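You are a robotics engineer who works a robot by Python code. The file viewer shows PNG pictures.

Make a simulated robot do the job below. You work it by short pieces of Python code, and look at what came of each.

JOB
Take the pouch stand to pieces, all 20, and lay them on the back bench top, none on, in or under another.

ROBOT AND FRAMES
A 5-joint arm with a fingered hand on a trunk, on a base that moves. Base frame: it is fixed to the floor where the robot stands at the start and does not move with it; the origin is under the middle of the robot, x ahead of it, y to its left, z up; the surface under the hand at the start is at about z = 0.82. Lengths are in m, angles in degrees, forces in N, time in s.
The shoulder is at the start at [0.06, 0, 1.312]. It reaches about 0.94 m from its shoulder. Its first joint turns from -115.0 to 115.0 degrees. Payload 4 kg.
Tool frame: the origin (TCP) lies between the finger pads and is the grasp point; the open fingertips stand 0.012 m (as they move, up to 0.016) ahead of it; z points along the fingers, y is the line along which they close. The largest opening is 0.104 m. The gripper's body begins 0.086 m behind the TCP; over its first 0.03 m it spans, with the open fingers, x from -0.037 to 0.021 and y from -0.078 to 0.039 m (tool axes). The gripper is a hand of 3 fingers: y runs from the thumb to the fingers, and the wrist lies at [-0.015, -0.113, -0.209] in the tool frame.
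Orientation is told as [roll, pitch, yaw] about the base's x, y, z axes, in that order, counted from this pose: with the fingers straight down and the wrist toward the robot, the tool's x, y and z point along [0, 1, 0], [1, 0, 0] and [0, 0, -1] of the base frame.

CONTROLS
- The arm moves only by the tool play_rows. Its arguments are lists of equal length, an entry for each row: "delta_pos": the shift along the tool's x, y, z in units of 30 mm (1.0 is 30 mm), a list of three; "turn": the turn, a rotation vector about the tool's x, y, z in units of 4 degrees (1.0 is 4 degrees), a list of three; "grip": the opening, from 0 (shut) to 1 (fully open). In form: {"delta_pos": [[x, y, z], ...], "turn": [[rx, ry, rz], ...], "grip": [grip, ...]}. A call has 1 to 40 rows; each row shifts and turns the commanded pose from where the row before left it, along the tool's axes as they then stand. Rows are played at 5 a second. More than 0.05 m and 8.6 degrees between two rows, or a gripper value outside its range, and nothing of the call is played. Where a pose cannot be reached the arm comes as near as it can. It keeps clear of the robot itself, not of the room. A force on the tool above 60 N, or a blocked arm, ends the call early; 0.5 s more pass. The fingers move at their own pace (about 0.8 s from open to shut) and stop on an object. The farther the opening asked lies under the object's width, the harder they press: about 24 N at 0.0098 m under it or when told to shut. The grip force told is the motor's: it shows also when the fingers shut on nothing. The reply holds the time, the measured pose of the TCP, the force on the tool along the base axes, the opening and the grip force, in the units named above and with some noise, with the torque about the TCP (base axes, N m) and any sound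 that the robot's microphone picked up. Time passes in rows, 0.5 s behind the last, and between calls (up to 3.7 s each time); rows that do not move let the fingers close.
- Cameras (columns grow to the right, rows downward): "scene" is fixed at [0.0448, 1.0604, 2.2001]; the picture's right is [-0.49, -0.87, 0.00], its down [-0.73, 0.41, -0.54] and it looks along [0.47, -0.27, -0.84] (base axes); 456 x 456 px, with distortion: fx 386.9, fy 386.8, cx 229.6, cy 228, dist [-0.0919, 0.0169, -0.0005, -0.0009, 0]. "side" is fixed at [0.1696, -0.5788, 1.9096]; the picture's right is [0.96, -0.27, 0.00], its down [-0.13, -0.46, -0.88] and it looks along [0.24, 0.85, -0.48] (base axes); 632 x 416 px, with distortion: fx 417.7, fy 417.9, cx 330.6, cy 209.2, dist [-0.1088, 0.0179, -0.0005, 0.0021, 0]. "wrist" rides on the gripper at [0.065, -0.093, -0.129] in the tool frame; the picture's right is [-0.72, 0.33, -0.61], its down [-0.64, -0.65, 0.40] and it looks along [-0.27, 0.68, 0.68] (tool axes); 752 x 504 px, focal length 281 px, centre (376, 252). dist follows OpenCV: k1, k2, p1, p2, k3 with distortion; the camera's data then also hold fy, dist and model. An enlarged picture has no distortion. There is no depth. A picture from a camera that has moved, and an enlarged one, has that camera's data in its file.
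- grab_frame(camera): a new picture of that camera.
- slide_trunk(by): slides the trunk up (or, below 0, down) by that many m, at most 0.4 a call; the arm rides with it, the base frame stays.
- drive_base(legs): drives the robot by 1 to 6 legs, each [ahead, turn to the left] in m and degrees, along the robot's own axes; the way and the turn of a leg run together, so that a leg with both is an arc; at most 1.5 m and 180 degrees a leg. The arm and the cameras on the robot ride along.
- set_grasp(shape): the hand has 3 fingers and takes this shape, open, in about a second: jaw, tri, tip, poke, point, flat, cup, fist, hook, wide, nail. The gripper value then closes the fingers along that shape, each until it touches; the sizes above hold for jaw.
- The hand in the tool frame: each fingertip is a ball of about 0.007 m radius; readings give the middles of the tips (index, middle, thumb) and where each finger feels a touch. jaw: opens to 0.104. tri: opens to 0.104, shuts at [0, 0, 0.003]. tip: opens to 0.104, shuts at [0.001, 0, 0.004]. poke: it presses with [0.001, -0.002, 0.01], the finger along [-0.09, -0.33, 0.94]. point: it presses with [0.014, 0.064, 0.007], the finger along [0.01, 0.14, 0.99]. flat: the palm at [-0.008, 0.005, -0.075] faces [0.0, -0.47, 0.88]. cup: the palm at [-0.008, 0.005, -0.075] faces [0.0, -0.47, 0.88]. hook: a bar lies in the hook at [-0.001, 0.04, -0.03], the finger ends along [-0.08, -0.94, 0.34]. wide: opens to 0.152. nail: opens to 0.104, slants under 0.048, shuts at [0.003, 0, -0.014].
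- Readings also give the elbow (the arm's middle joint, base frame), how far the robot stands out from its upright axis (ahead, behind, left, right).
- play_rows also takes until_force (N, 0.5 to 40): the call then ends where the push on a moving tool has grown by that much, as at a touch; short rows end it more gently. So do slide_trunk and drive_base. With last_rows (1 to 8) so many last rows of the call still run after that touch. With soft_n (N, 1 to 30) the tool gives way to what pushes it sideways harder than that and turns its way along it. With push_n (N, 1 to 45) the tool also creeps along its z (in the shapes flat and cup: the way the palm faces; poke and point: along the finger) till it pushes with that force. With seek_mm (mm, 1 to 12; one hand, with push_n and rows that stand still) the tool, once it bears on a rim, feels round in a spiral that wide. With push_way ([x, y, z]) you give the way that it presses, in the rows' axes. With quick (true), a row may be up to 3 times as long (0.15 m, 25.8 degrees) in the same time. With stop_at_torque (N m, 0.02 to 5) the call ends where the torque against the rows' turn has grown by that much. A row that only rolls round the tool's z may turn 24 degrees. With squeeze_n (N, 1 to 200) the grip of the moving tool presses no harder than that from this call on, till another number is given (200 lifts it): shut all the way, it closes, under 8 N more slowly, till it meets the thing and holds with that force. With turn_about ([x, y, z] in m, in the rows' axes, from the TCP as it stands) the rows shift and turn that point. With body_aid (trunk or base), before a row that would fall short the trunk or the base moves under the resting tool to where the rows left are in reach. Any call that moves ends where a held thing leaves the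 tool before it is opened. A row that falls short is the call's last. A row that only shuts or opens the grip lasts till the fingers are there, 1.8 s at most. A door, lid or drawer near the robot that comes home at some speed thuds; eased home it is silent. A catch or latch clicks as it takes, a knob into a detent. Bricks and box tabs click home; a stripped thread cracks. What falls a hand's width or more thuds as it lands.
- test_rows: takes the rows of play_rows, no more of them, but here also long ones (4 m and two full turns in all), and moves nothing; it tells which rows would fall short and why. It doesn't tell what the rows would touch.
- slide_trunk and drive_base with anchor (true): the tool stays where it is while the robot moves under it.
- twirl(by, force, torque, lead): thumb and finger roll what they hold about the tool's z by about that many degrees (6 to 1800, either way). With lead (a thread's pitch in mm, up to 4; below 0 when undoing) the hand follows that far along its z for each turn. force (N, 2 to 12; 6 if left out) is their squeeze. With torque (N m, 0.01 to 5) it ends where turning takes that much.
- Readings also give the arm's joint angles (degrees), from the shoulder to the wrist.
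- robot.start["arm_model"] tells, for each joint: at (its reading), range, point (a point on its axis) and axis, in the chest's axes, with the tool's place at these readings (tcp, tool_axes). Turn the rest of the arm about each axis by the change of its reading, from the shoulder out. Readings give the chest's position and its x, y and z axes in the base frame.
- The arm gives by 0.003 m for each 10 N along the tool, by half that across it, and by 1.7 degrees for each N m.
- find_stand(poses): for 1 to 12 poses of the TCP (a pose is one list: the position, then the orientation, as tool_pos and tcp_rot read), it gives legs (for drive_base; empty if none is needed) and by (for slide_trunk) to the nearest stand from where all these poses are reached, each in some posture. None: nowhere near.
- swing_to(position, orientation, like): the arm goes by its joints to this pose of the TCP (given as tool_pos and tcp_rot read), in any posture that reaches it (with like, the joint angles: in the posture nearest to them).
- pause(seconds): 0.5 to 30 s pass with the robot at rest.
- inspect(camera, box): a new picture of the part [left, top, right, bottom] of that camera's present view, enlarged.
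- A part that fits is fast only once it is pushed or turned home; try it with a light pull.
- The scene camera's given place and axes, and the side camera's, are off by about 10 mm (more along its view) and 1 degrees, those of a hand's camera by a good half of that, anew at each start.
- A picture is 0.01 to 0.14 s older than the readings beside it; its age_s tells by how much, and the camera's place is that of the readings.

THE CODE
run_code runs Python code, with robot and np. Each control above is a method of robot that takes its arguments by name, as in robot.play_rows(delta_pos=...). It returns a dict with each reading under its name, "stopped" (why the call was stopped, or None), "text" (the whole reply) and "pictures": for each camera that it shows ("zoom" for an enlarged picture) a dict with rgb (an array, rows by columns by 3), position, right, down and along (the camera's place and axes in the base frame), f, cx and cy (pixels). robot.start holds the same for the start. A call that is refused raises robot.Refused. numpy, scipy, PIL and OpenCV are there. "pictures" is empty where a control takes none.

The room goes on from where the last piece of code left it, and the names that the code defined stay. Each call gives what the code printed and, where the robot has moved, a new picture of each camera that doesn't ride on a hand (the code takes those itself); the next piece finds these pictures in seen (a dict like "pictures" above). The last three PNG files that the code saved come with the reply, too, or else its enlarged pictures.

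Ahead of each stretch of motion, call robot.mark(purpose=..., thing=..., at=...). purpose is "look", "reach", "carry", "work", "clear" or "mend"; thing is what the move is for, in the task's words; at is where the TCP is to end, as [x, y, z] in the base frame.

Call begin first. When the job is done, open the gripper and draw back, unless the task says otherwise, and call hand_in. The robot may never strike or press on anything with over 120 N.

Request:
begin()

```text
The code runs in /workdir/runs/start0.
time_s: 0.0
tool_pos: [0.5589, 0.3741, 1.3397]
tcp_rot: [0.5, 0.1, 34.8]
ft_force: [0.1, 0.3, 0.0]
torque: [0.04, 0.0, 0.0]
width: 0.1036
gripper_force: 0.0
shape: jaw
fingertips: [[0.0053, 0.0574, 0.0034], [-0.0109, 0.0595, 0.004], [-0.0005, -0.0588, 0.0018]]
joint angles: [-35.5, 21.5, 0.0, 85.0, 0.0, 36.5, 0.9]
elbow: [0.1921, 0.0919, 1.6124]
trunk travel left (down, up): [-0.825, 0.165]
robot x, y, heading: [0.0048, -0.0002, 0.0]
stands out: [0.632, 0.286, 0.424, 0.326]
chest position: [0.0002, -0.0002, 1.3118]
chest axes: [[1.0, 0.0, 0.0], [0.0, 1.0, -0.0002], [0.0, 0.0002, 1.0]]
at 0 s; pictures: scene, side
```

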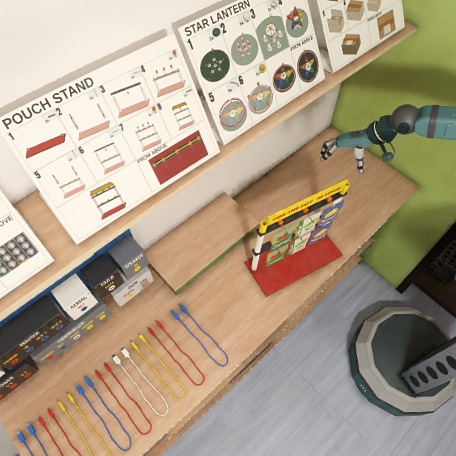

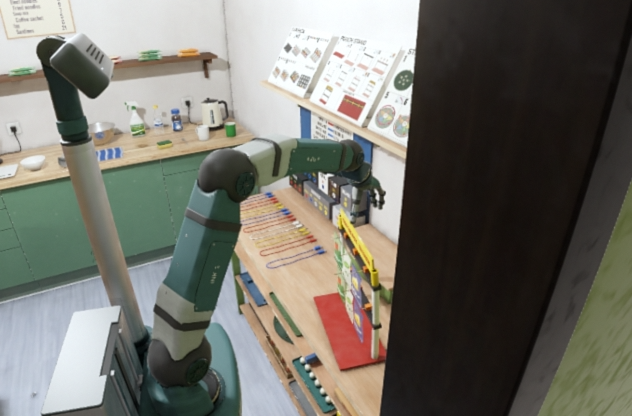

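```python
import numpy as np
from PIL import Image
print({k:v for k,v in robot.start.items() if k not in ('pictures','text')})
for c,p in robot.start['pictures'].items():
    print(c,{k:v for k,v in p.items() if k!='rgb'})
r=robot.inspect(camera='scene',box=[0,30,230,260])
print(r['text'])
z=r['pictures']['zoom']; print(z['rgb'].shape,{k:v for k,v in z.items() if k!='rgb'})
Image.fromarray(z['rgb']).save('a.png')
r=robot.inspect(camera='scene',box=[235,170,365,300]);Image.fromarray(r['pictures']['zoom']['rgb']).save('b.png')
r=robot.grab_frame(camera='wrist');Image.fromarray(r['pictures']['wrist']['rgb']).save('c.png')
print(r['text'])
```

```text
{'stopped': None, 'time_s': 0.0, 'tool_pos': [0.5589, 0.3741, 1.3397], 'tcp_rot': [0.5, 0.1, 34.8], 'ft_force': [0.1, 0.3, 0.0], 'torque': [0.04, 0.0, 0.0], 'width': 0.1036, 'gripper_force': 0.0, 'shape': 'jaw', 'fingertips': [[0.0053, 0.0574, 0.0034], [-0.0109, 0.0595, 0.004], [-0.0005, -0.0588, 0.0018]], 'joint angles': [-35.5, 21.5, 0.0, 85.0, 0.0, 36.5, 0.9], 'elbow': [0.1921, 0.0919, 1.6124], 'trunk travel left (down, up)': [-0.825, 0.165], 'robot x, y, heading': [0.0048, -0.0002, 0.0], 'stands out': [0.632, 0.286, 0.424, 0.326], 'chest position': [0.0002, -0.0002, 1.3118], 'chest axes': [[1.0, 0.0, 0.0], [0.0, 1.0, -0.0002], [0.0, 0.0002, 1.0]], 'arm_model': {'at': [-35.51, 21.48, 0.0, 84.99, 0.0, 36.54, 0.92], 'range': [[-112.0, 112.0], [-18.0, 155.0], [0.0, 0.0], [2.0, 147.0], [0.0, 0.0], [-115.0, 115.0], [-172.0, 172.0]], 'point': [[0.06, -0.0002, -0.0999], [0.06, -0.0002, 0.0001], [0.0903, 0.0214, 0.0948], [0.1894, 0.0921, 0.3022], [0.2866, 0.1614, 0.3059], [0.4749, 0.2958, 0.2376], [0.5092, 0.3202, 0.1817]], 'axis': [[0.0, 0.0002, -1.0], [-0.5808, 0.8141, 0.0001], [0.0, 0.0, 0.0], [-0.5808, 0.8141, 0.0001], [0.0, 0.0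, 0.0], [-0.5808, 0.8141, 0.0001], [0.4899, 0.3496, -0.7986]], 'slides': [False, False, False, False, False, False, False], 'tcp': [0.5583, 0.3746, 0.0285], 'tool_axes': [[-0.5703, 0.8214, 0.0098], [0.8214, 0.5703, -0.0001], [-0.0056, 0.008, -1.0]]}}
scene {'position': array([0.0448, 1.0604, 2.2001]), 'right': array([-0.4928, -0.8702,  0.    ]), 'down': array([-0.731 ,  0.414 , -0.5424]), 'along': array([ 0.472 , -0.2673, -0.8401]), 'f': 386.9, 'cx': 229.6, 'cy': 228.0, 'fy': 386.8, 'dist': array([-0.0919,  0.0169, -0.0005, -0.0009,  0.    ]), 'model': 'radial', 'age_s': 0.045}
wrist {'position': array([0.4459, 0.3741, 1.4701]), 'right': array([ 0.6807, -0.4099,  0.6071]), 'down': array([-0.1739, -0.8955, -0.4097]), 'along': array([ 0.7116,  0.1733, -0.6809]), 'f': 281.0, 'cx': 376.0, 'cy': 252.0, 'age_s': 0.043}
side {'position': array([ 0.1696, -0.5788,  1.9096]), 'right': array([ 0.9615, -0.2748,  0.    ]), 'down': array([-0.1306, -0.4572, -0.8797]), 'along': array([ 0.2417,  0.8459, -0.4755]), 'f': 417.7, 'cx': 330.6, 'cy': 209.2, 'fy': 417.9, 'dist': array([-0.1088,  0.0179, -0.0005,  0.0021,  0.    ]), 'model': 'radial', 'age_s': 0.037}
1.88 times; it has an f, cx and cy of its own
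(456, 456, 3) {'position': array([0.0448, 1.0604, 2.2001]), 'right': array([-0.4928, -0.8702,  0.    ]), 'down': array([-0.731 ,  0.414 , -0.5424]), 'along': array([ 0.472 , -0.2673, -0.8401]), 'f': 726.7, 'cx': 454.9, 'cy': 393.1, 'age_s': 0.045}
taken
at 0 s; pictures: a.png, b.png, c.png
```

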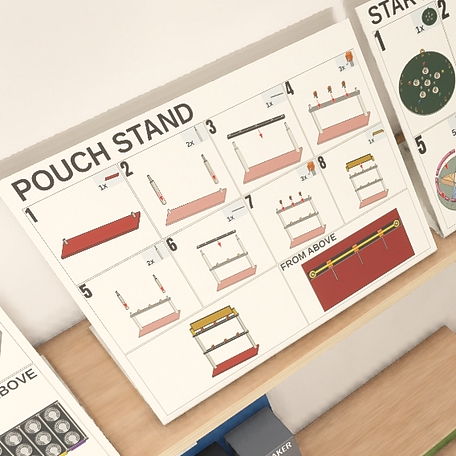

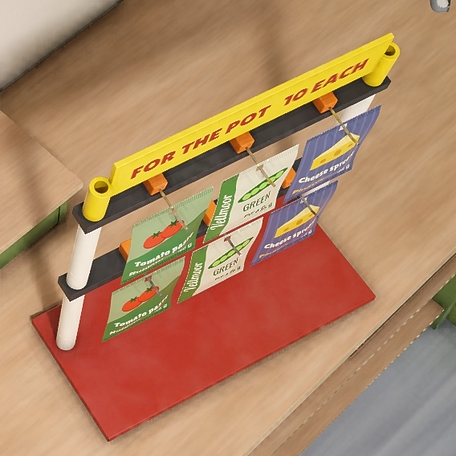

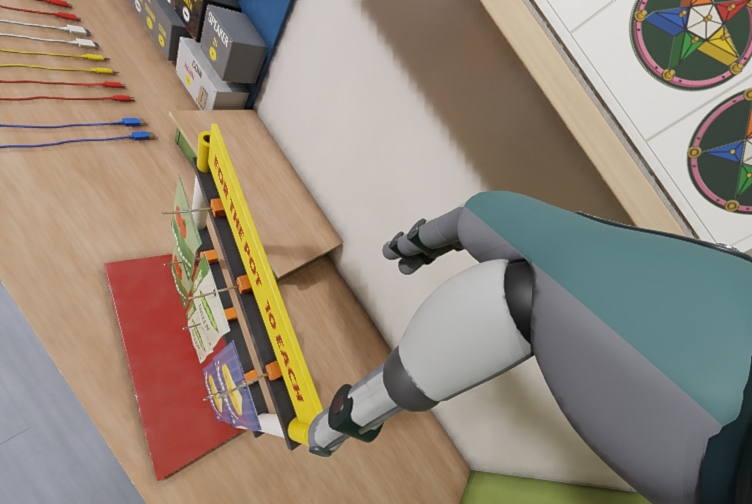

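```python
def zoom(cam,box):
    return robot.inspect(camera=cam,box=box)['pictures']['zoom']
def mosaic(ims,cols,name):
    h=max(i.shape[0] for i in ims);w=max(i.shape[1] for i in ims)
    rows=(len(ims)+cols-1)//cols
    M=np.zeros((rows*h,cols*w,3),np.uint8)
    for k,i in enumerate(ims):
        M[(k//cols)*h:(k//cols)*h+i.shape[0],(k%cols)*w:(k%cols)*w+i.shape[1]]=i
    Image.fromarray(M).save(name)
cs=[(45,140),(93,122),(130,100),(168,80),(72,180),(110,162),(145,143),(182,120),(108,200),(178,158)]
ims=[zoom('scene',[x-33,y-33,x+33,y+33])['rgb'] for x,y in cs]
mosaic(ims[:4],2,'a.png');mosaic(ims[4:8],2,'b.png');mosaic(ims[8:],2,'c.png')
```

```text
at 0 s; pictures: a.png, b.png, c.png
```

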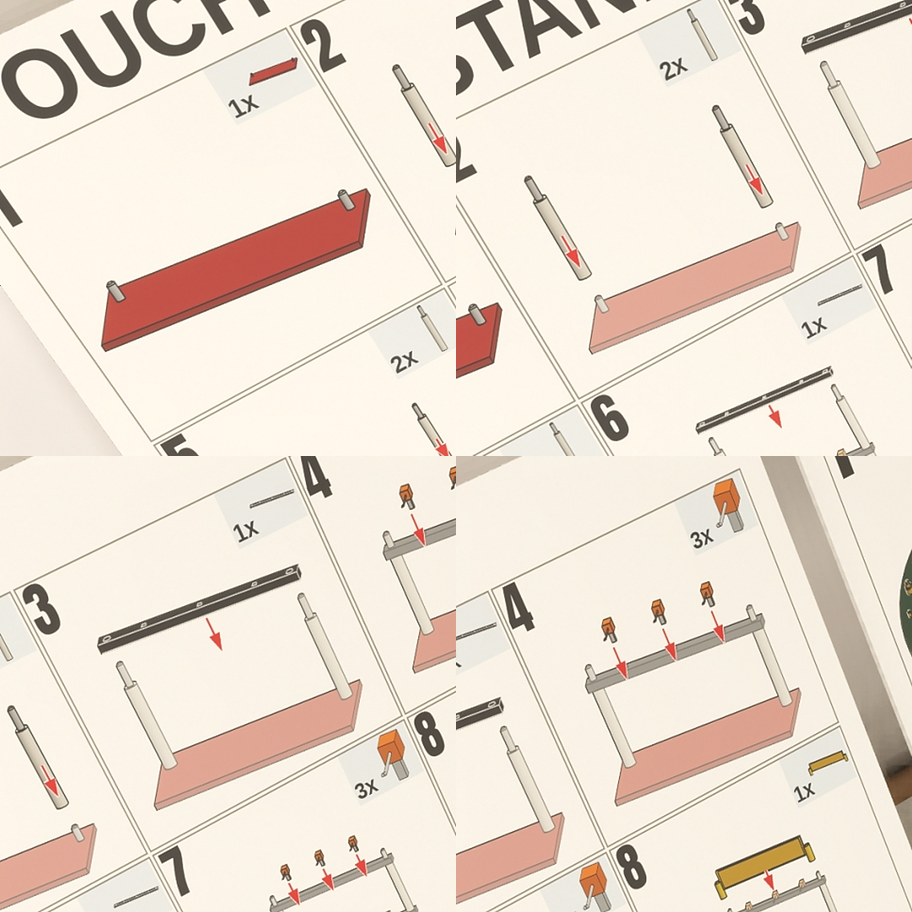

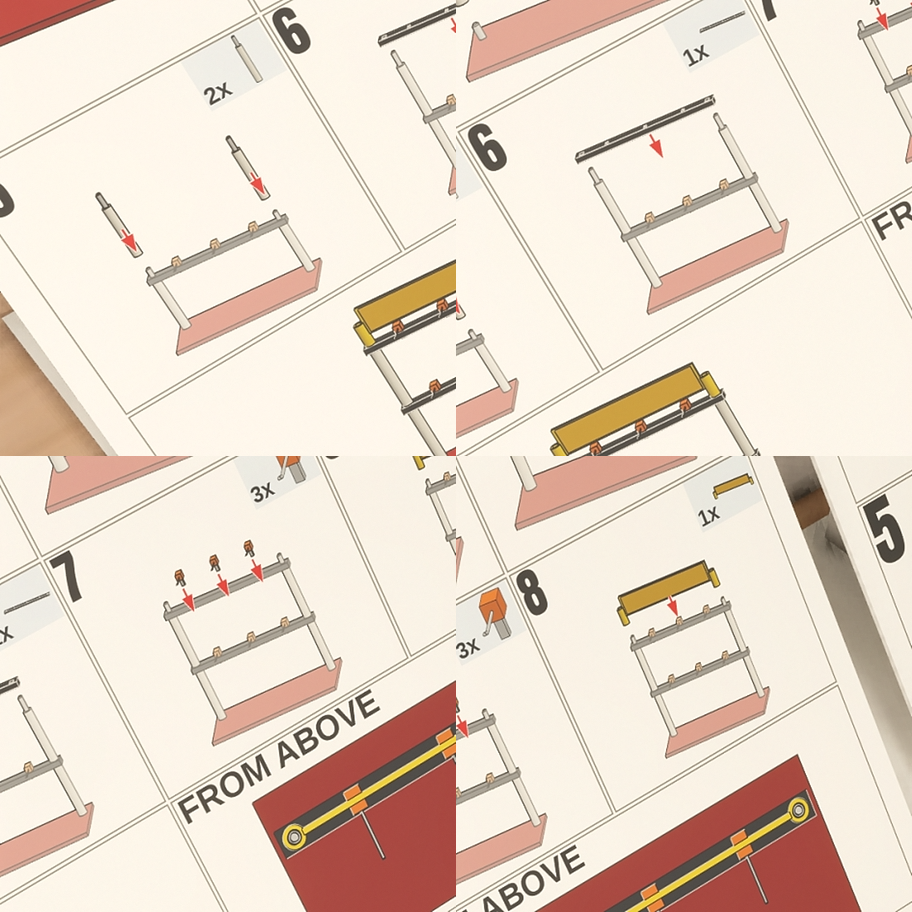

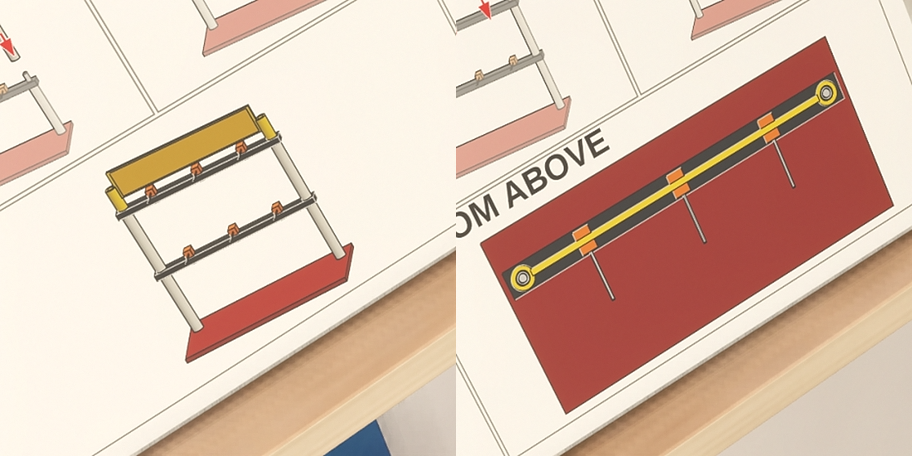

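```python
S0={}
for i,b in enumerate([[120,150,280,310],[280,110,440,270],[200,230,360,390],[0,260,196,456]]):
    S0[i]=zoom('scene',b)
mosaic([S0[i]['rgb'] for i in range(4)],2,'a.png')
D0={}
for i,b in enumerate([[280,195,430,295],[280,280,430,380],[210,130,450,290],[200,250,452,416]]):
    D0[i]=zoom('side',b)
mosaic([D0[i]['rgb'] for i in range(4)],2,'b.png')
W0={}
for i,b in enumerate([[130,110,330,244],[130,220,330,354],[150,330,350,464],[60,60,660,462]]):
    W0[i]=zoom('wrist',b)
mosaic([W0[i]['rgb'] for i in range(4)],2,'c.png')
for Z in (S0,D0,W0):
    for i in Z: print(Z[i]['rgb'].shape,Z[i]['f'],Z[i]['cx'],Z[i]['cy'])
```

```text
(456, 456, 3) 1090.8 312.5 222.0
(456, 456, 3) 1050.5 -137.3 335.2
(456, 456, 3) 1070.8 83.8 -5.6
(456, 456, 3) 835.3 528.0 -69.3
(415, 632, 3) 1717.2 214.6 58.5
(415, 632, 3) 1667.6 216.6 -283.7
(415, 632, 3) 1067.8 318.2 205.2
(415, 632, 3) 993.2 328.7 -97.3
(504, 752, 3) 1056.7 925.0 534.0
(504, 752, 3) 1056.7 925.0 120.4
(504, 752, 3) 1056.7 849.8 -293.2
(504, 752, 3) 352.2 396.1 240.7
at 0 s; pictures: a.png, b.png, c.png
```

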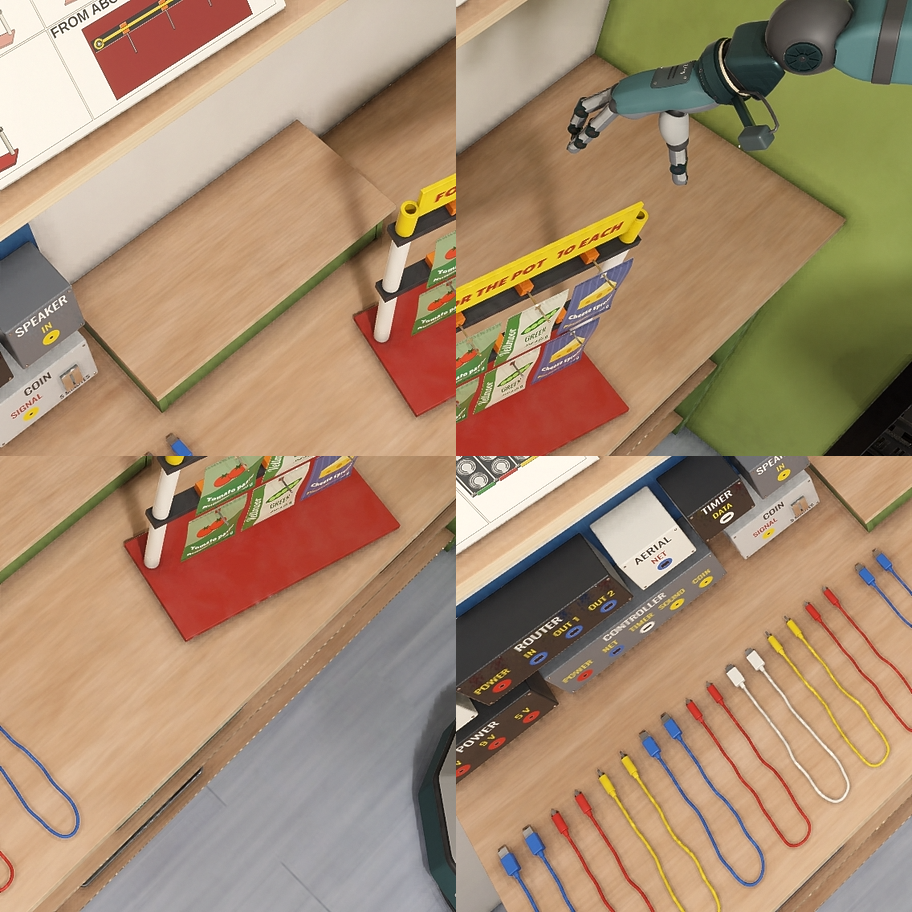

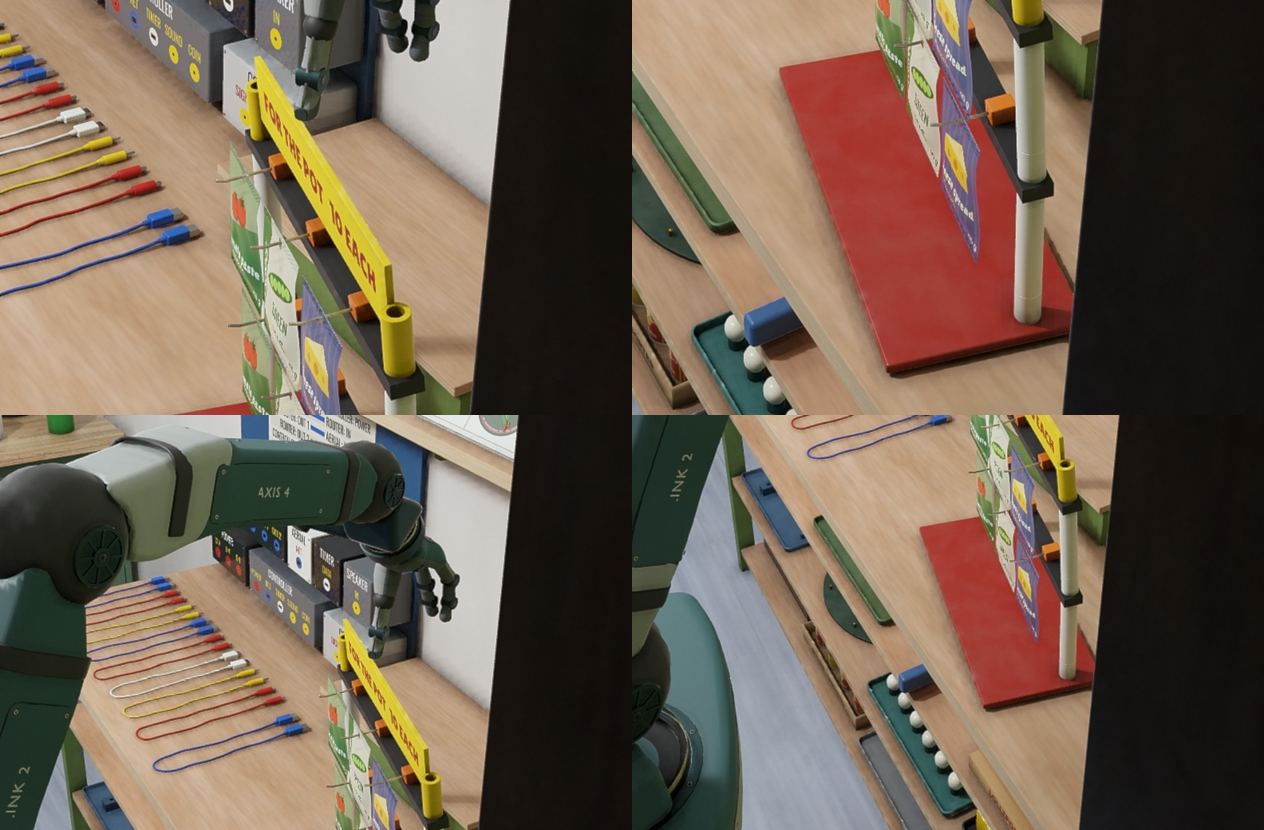

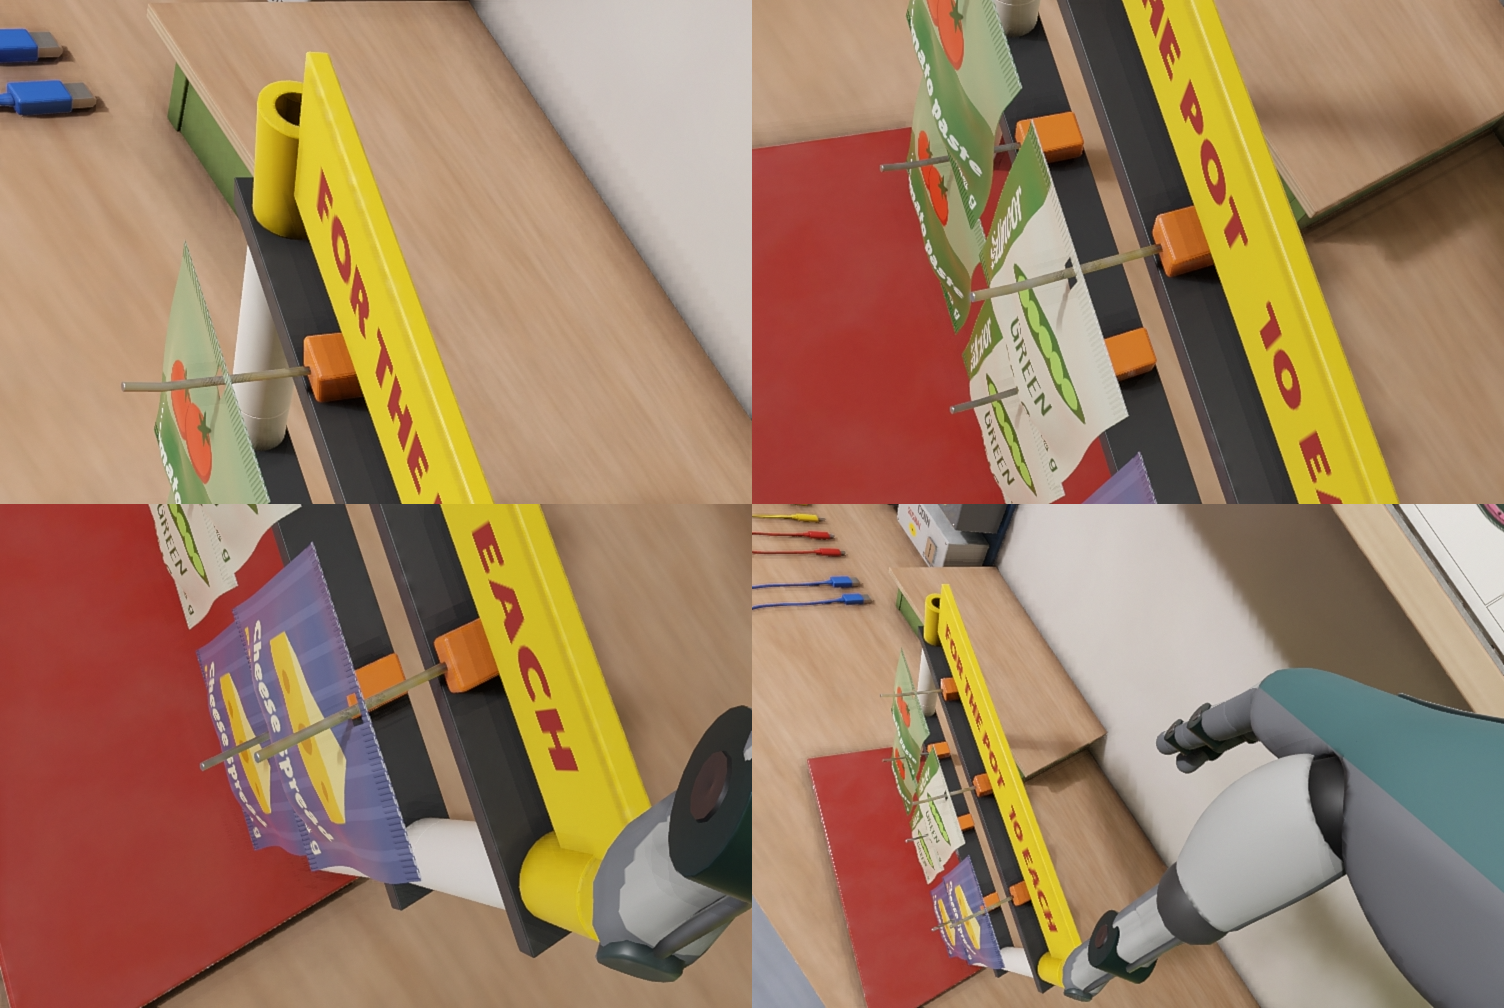

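```python
import cv2
from scipy.spatial.transform import Rotation as Rot
from scipy.optimize import least_squares
def ray(p,uv):
    u,v=uv
    x=(u-p['cx'])/p['f'];y=(v-p['cy'])/p.get('fy',p['f'])
    if 'dist' in p:
        K=np.array([[p['f'],0,p['cx']],[0,p['fy'],p['cy']],[0,0,1]])
        x,y=cv2.undistortPoints(np.array([[[u,v]]],float),K,np.array(p['dist']))[0,0]
    d=x*np.array(p['right'])+y*np.array(p['down'])+np.array(p['along'])
    return np.array(p['position']),d/np.linalg.norm(d)
def proj(p,X):
    X=np.atleast_2d(X)-np.array(p['position'])
    z=X@p['along'];x=X@p['right']/z;y=X@p['down']/z
    if 'dist' in p:
        k1,k2,p1,p2,k3=p['dist'];r2=x*x+y*y;s=1+k1*r2+k2*r2*r2
        x,y=x*s+2*p1*x*y+p2*(r2+2*x*x),y*s+p1*(r2+2*y*y)+2*p2*x*y
    return np.stack([x*p['f']+p['cx'],y*p.get('fy',p['f'])+p['cy']],1)
def onz(p,uv,z):
    o,d=ray(p,uv);return o+d*(z-o[2])/d[2]
def tri(*obs):
    A=np.zeros((3,3));b=np.zeros(3);rs=[]
    for p,uv in obs:
        o,d=ray(p,uv);M=np.eye(3)-np.outer(d,d);A+=M;b+=M@o;rs.append((o,M))
    X=np.linalg.solve(A,b)
    return X,[round(float(np.linalg.norm(M@(X-o))),4) for o,M in rs]
np.set_printoptions(precision=4,suppress=True,linewidth=160)
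SB=zoom('scene',[235,170,365,300])
print('left sleeve top',tri((SB,(99,186)),(D0[0],(254,83)),(W0[0],(288,102))))
print('right sleeve top',tri((SB,(392,50)),(D0[0],(396,311))))
print('base FL',tri((SB,(108,439)),(D0[1],(780-632,68)),(W0[3],(808-752,759-504))))
print('base FR',tri((SB,(376,294)),(D0[1],(889-632,368)),(W0[3],(870-752,995-504))))
print('base BL',onz(SB,(30,317),0.83))
print('hook L tip',tri((D0[0],(217,181)),(W0[0],(123,387))))
print('hook M tip',tri((D0[0],(251,247)),(W0[1],(973-752,296))))
print('hook R tip',tri((D0[0],(229,325)),(W0[2],(257,757-504))))
print('riser BR',tri((S0[0],(298,120)),(W0[3],(1106-752,735-504))))
print('riser FR',tri((S0[0],(397,208)),(W0[1],(1310-752,216)),(D0[0],(454,392))))
print('riser FL',tri((S0[0],(160,400)),(W0[0],(149,7))))
for n,p,uv in [('bench FR',S0[1],(846-456,218)),('bench BR',S0[1],(594-456,54)),('front edge',S0[2],(150,828-456)),('front edge',S0[2],(400,575-456)),('blue cable',S0[2],(75,820-456)),('blue cable',S0[2],(10,735-456)),('blue plug',S0[0],(172,436)),('wall',S0[1],(2,155))]:
    print(n,onz(p,uv,0.82))
```

```text
left sleeve top (array([0.5641, 0.6362, 1.1921]), [0.0098, 0.0123, 0.0103])
right sleeve top (array([0.5596, 0.3102, 1.1953]), [0.0064, 0.0064])
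base FL (array([0.4664, 0.6512, 0.8333]), [0.0116, 0.0146, 0.0122])
base FR (array([0.4648, 0.2995, 0.8323]), [0.0147, 0.0145, 0.0137])
base BL [0.6501 0.6527 0.83  ]
hook L tip (array([0.501 , 0.5481, 1.1628]), [0.0071, 0.0071])
hook M tip (array([0.5007, 0.455 , 1.1609]), [0.0067, 0.0067])
hook R tip (array([0.4773, 0.3633, 1.1658]), [0.0275, 0.0275])
riser BR (array([0.9541, 0.57  , 0.8816]), [0.0036, 0.0036])
riser FR (array([0.722 , 0.5279, 0.9096]), [0.0107, 0.0121, 0.0117])
riser FL (array([0.6349, 0.9504, 0.8942]), [0.0026, 0.0026])
bench FR [ 0.5869 -0.2678  0.82  ]
bench BR [ 1.1143 -0.1435  0.82  ]
front edge [0.2907 0.8261 0.82  ]
front edge [0.4137 0.3329 0.82  ]
blue cable [0.3454 0.9029 0.82  ]
blue cable [0.4818 0.924  0.82  ]
blue plug [0.6165 0.9525 0.82  ]
wall [1.0277 0.2222 0.82  ]
at 0 s; pictures: 027_zoom.png
```

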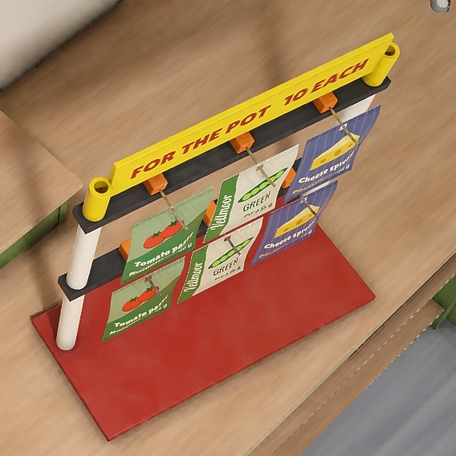

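```python
from PIL import ImageDraw
def up(p,s):
    q=dict(p);q['rgb']=cv2.resize(p['rgb'],None,fx=s,fy=s,interpolation=cv2.INTER_CUBIC)
    q['f']=p['f']*s;q['cx']=(p['cx']+.5)*s-.5;q['cy']=(p['cy']+.5)*s-.5
    if 'fy' in p:q['fy']=p['fy']*s
    return q
def grid(p,step=50):
    im=Image.fromarray(p['rgb']).convert('RGB');d=ImageDraw.Draw(im)
    W,H=im.size
    for x in range(0,W,step):
        for y in range(0,H,step):
            d.line([x-2,y,x+2,y],fill=(0,255,255));d.line([x,y-2,x,y+2],fill=(0,255,255))
    for x in range(0,W,step*2): d.text((x+2,2),str(x),fill=(0,0,255))
    for y in range(0,H,step*2): d.text((2,y+2),str(y),fill=(0,0,255))
    return np.array(im)
SA=up(zoom('scene',[240,195,316,271]),2)
SC=up(zoom('scene',[295,170,371,246]),2)
SD=up(zoom('scene',[305,120,381,196]),2)
Image.fromarray(grid(SA)).save('a.png');Image.fromarray(grid(SC)).save('b.png');Image.fromarray(grid(SD)).save('c.png')
```

```text
at 0 s; pictures: a.png, b.png, c.png
```

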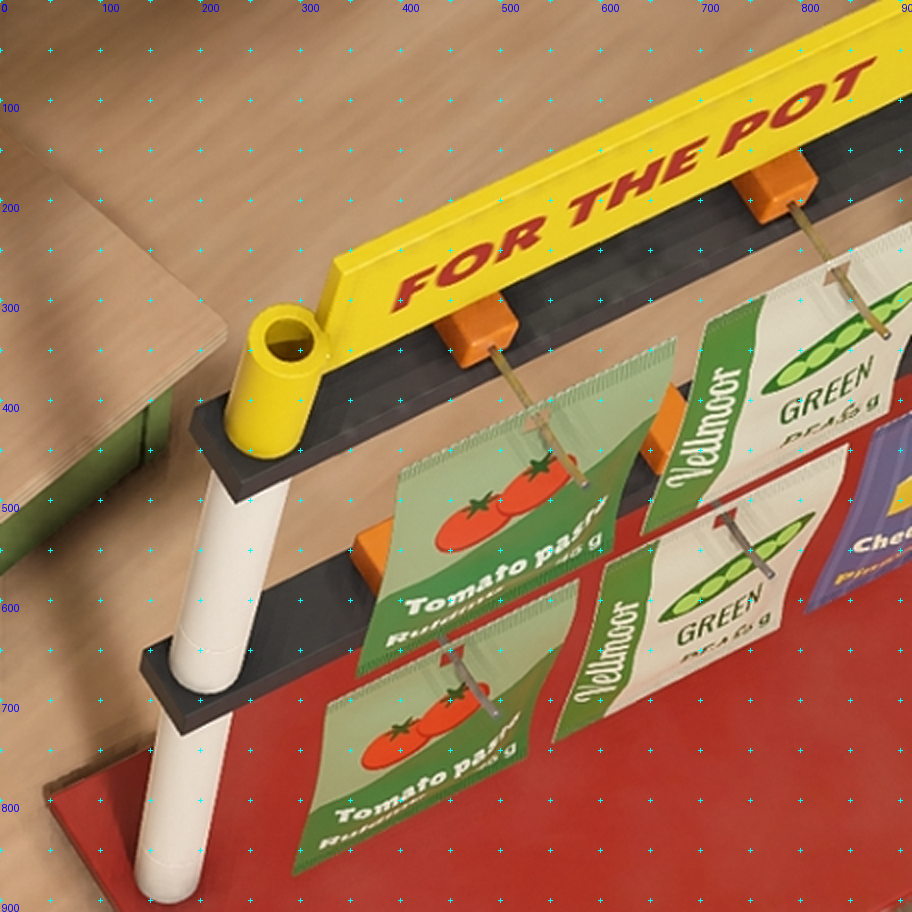

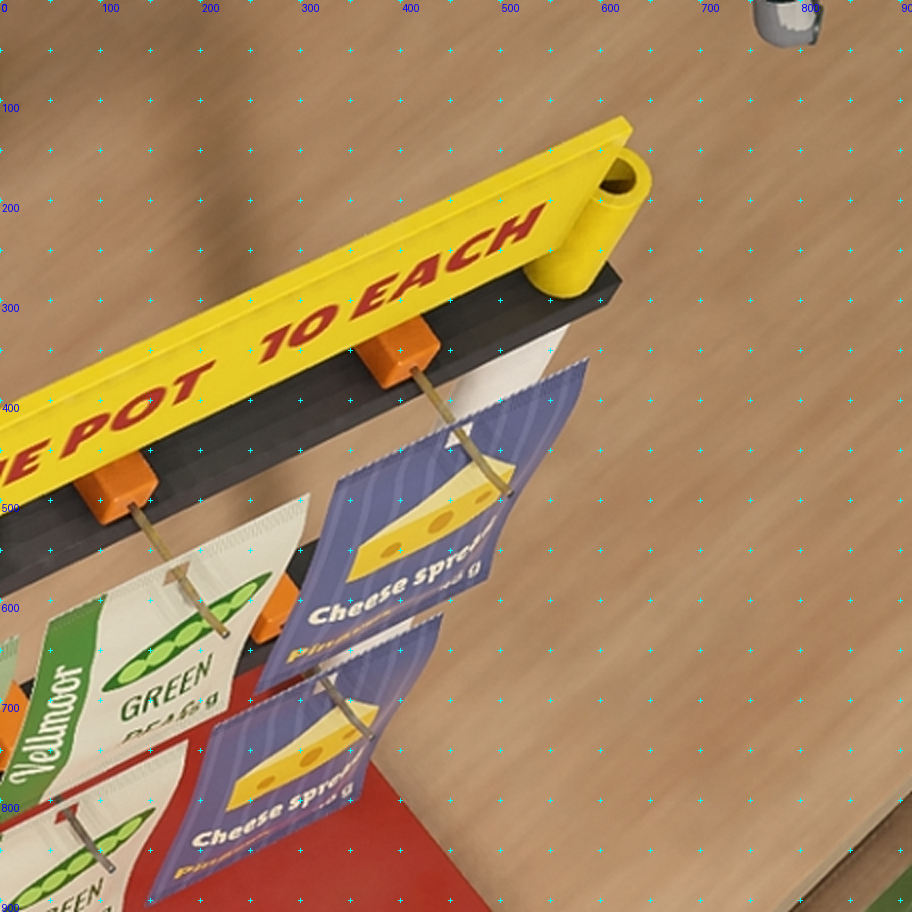

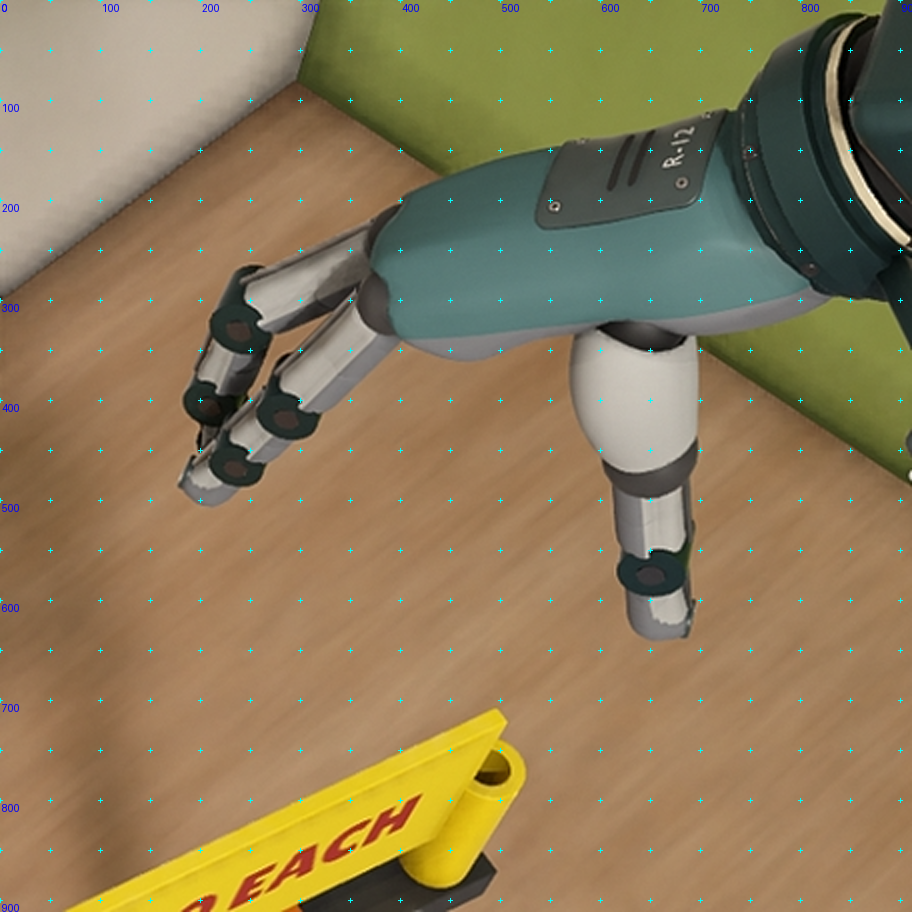

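```python
DA=up(zoom('side',[305,185,410,254]),2)
DB=up(zoom('side',[305,245,410,314]),2)
DC=up(zoom('side',[305,305,410,374]),2)
Image.fromarray(grid(DA)).save('a.png');Image.fromarray(grid(DB)).save('b.png');Image.fromarray(grid(DC)).save('c.png')
```

```text
at 0 s; pictures: a.png, b.png, c.png
```

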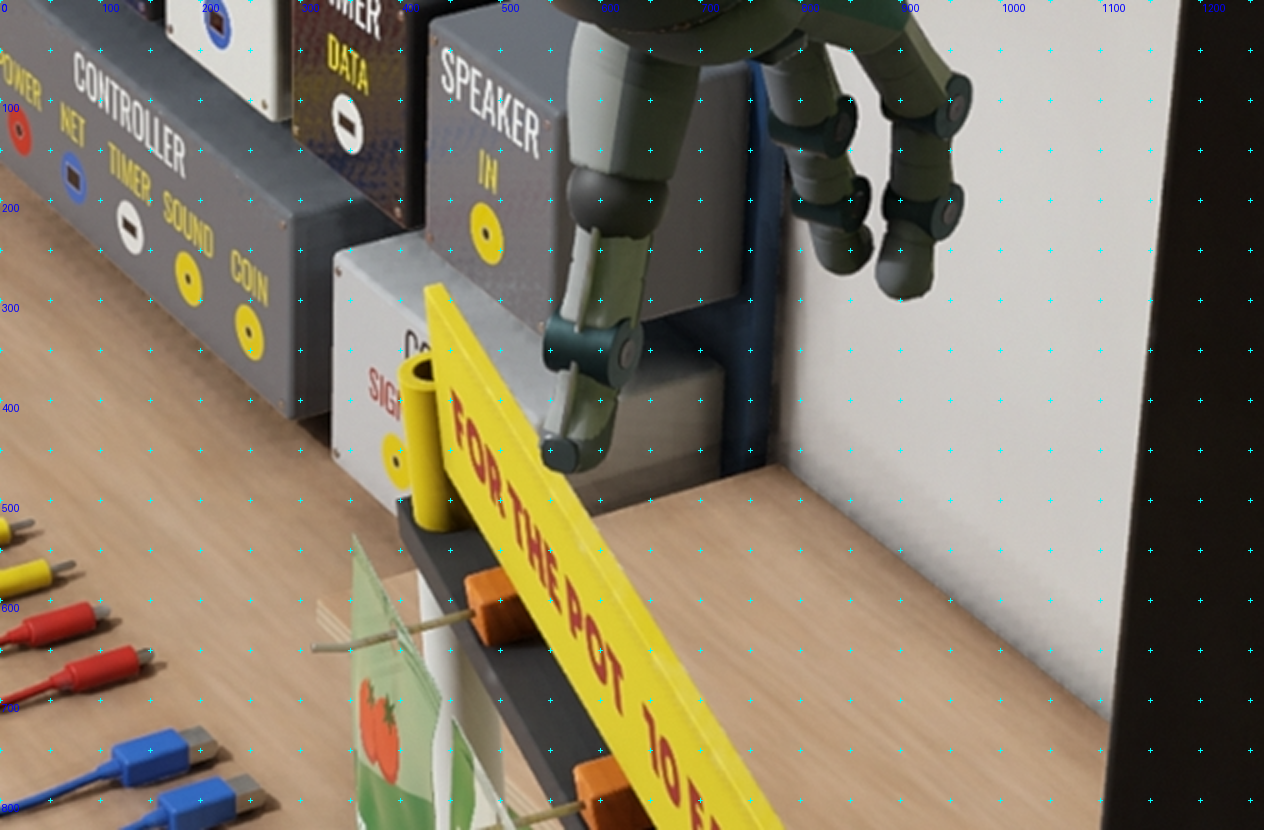

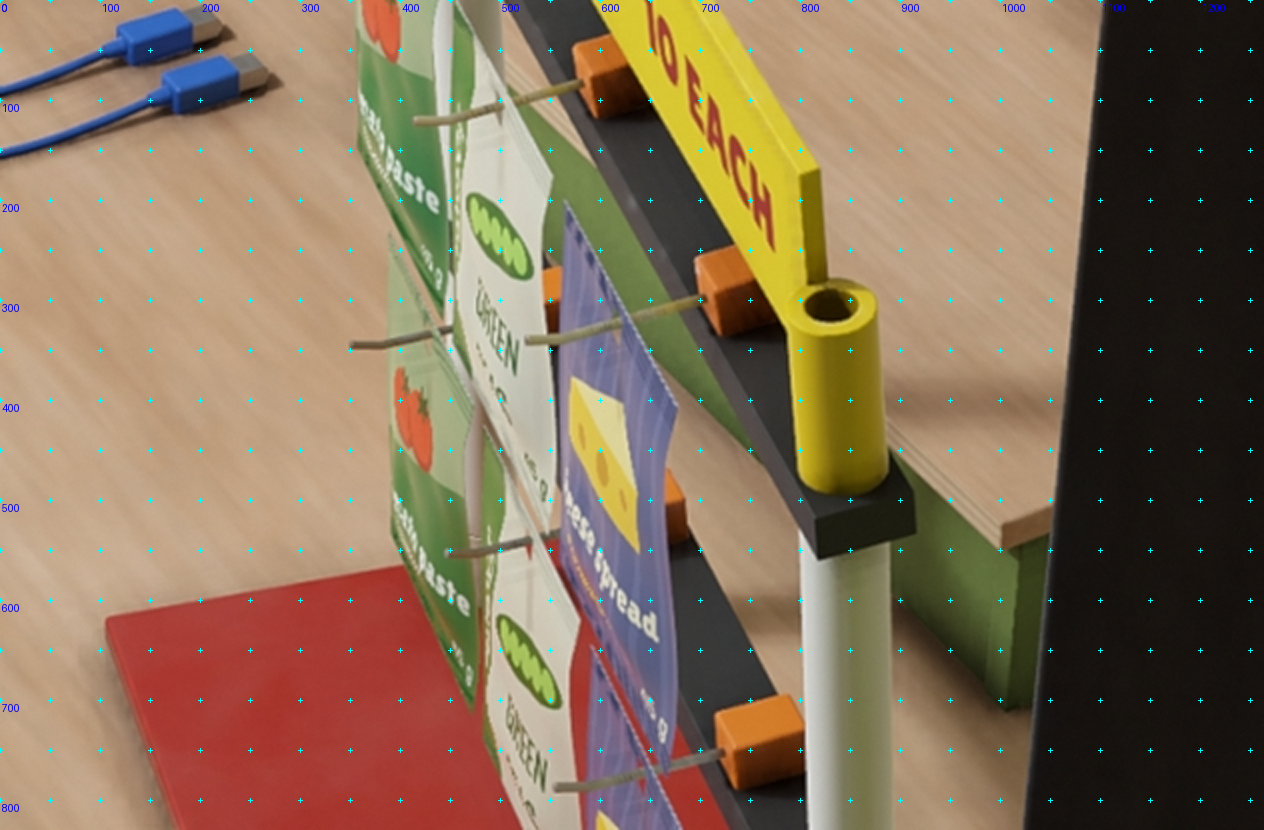

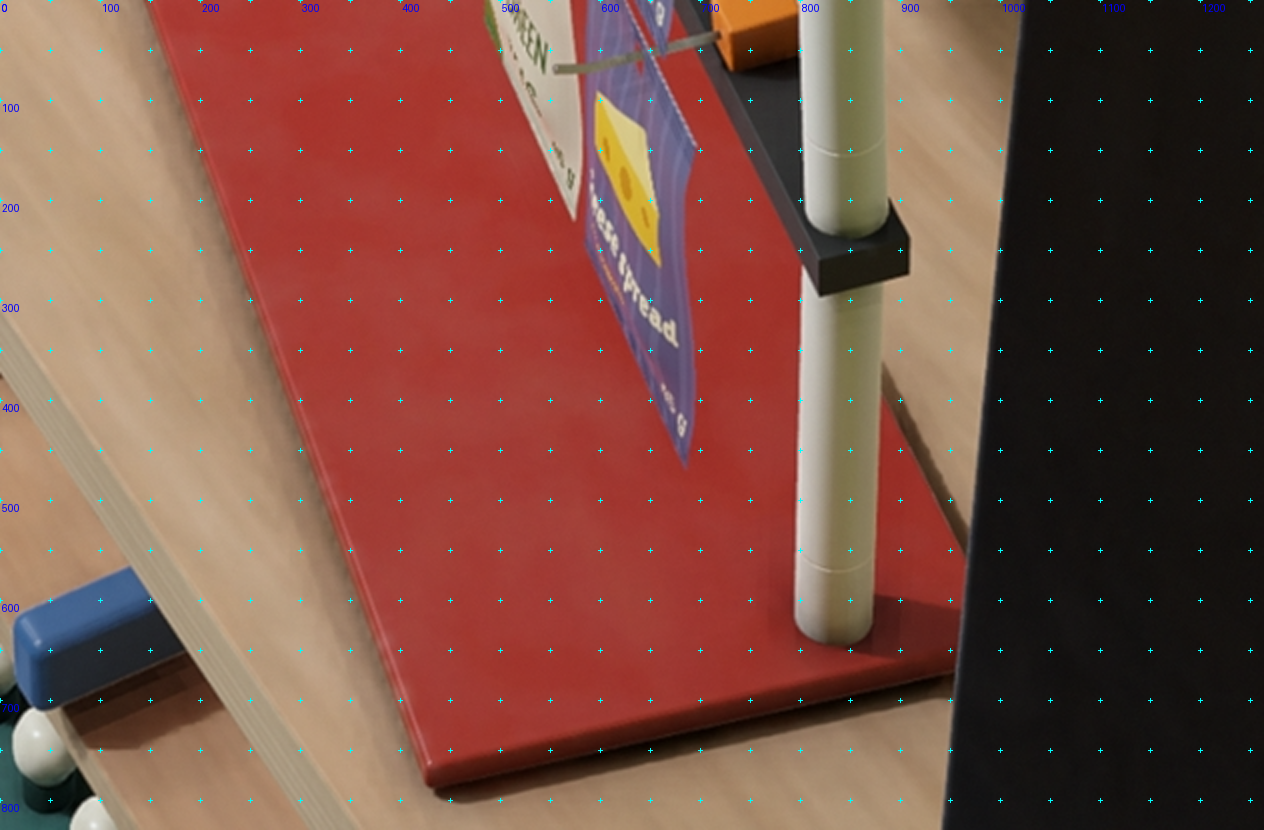

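```python
WA=up(zoom('wrist',[130,105,330,239]),1.6)
WB=up(zoom('wrist',[150,335,350,469]),1.6)
WC=up(zoom('wrist',[230,195,430,329]),1.6)
Image.fromarray(grid(WA)).save('a.png');Image.fromarray(grid(WB)).save('b.png');Image.fromarray(grid(WC)).save('c.png')
for p in (WA,WB,WC,W0[0]): print(p['position'],p['right'],p['along'])
```

```text
[0.4459 0.3741 1.4701] [ 0.6807 -0.4099  0.6071] [ 0.7116  0.1733 -0.6809]
[0.4459 0.3741 1.4701] [ 0.6807 -0.4099  0.6071] [ 0.7116  0.1733 -0.6809]
[0.4459 0.3741 1.4701] [ 0.6807 -0.4099  0.6071] [ 0.7116  0.1733 -0.6809]
[0.4459 0.3741 1.4701] [ 0.6807 -0.4099  0.6071] [ 0.7116  0.1733 -0.6809]
at 0 s; pictures: a.png, b.png, c.png
```

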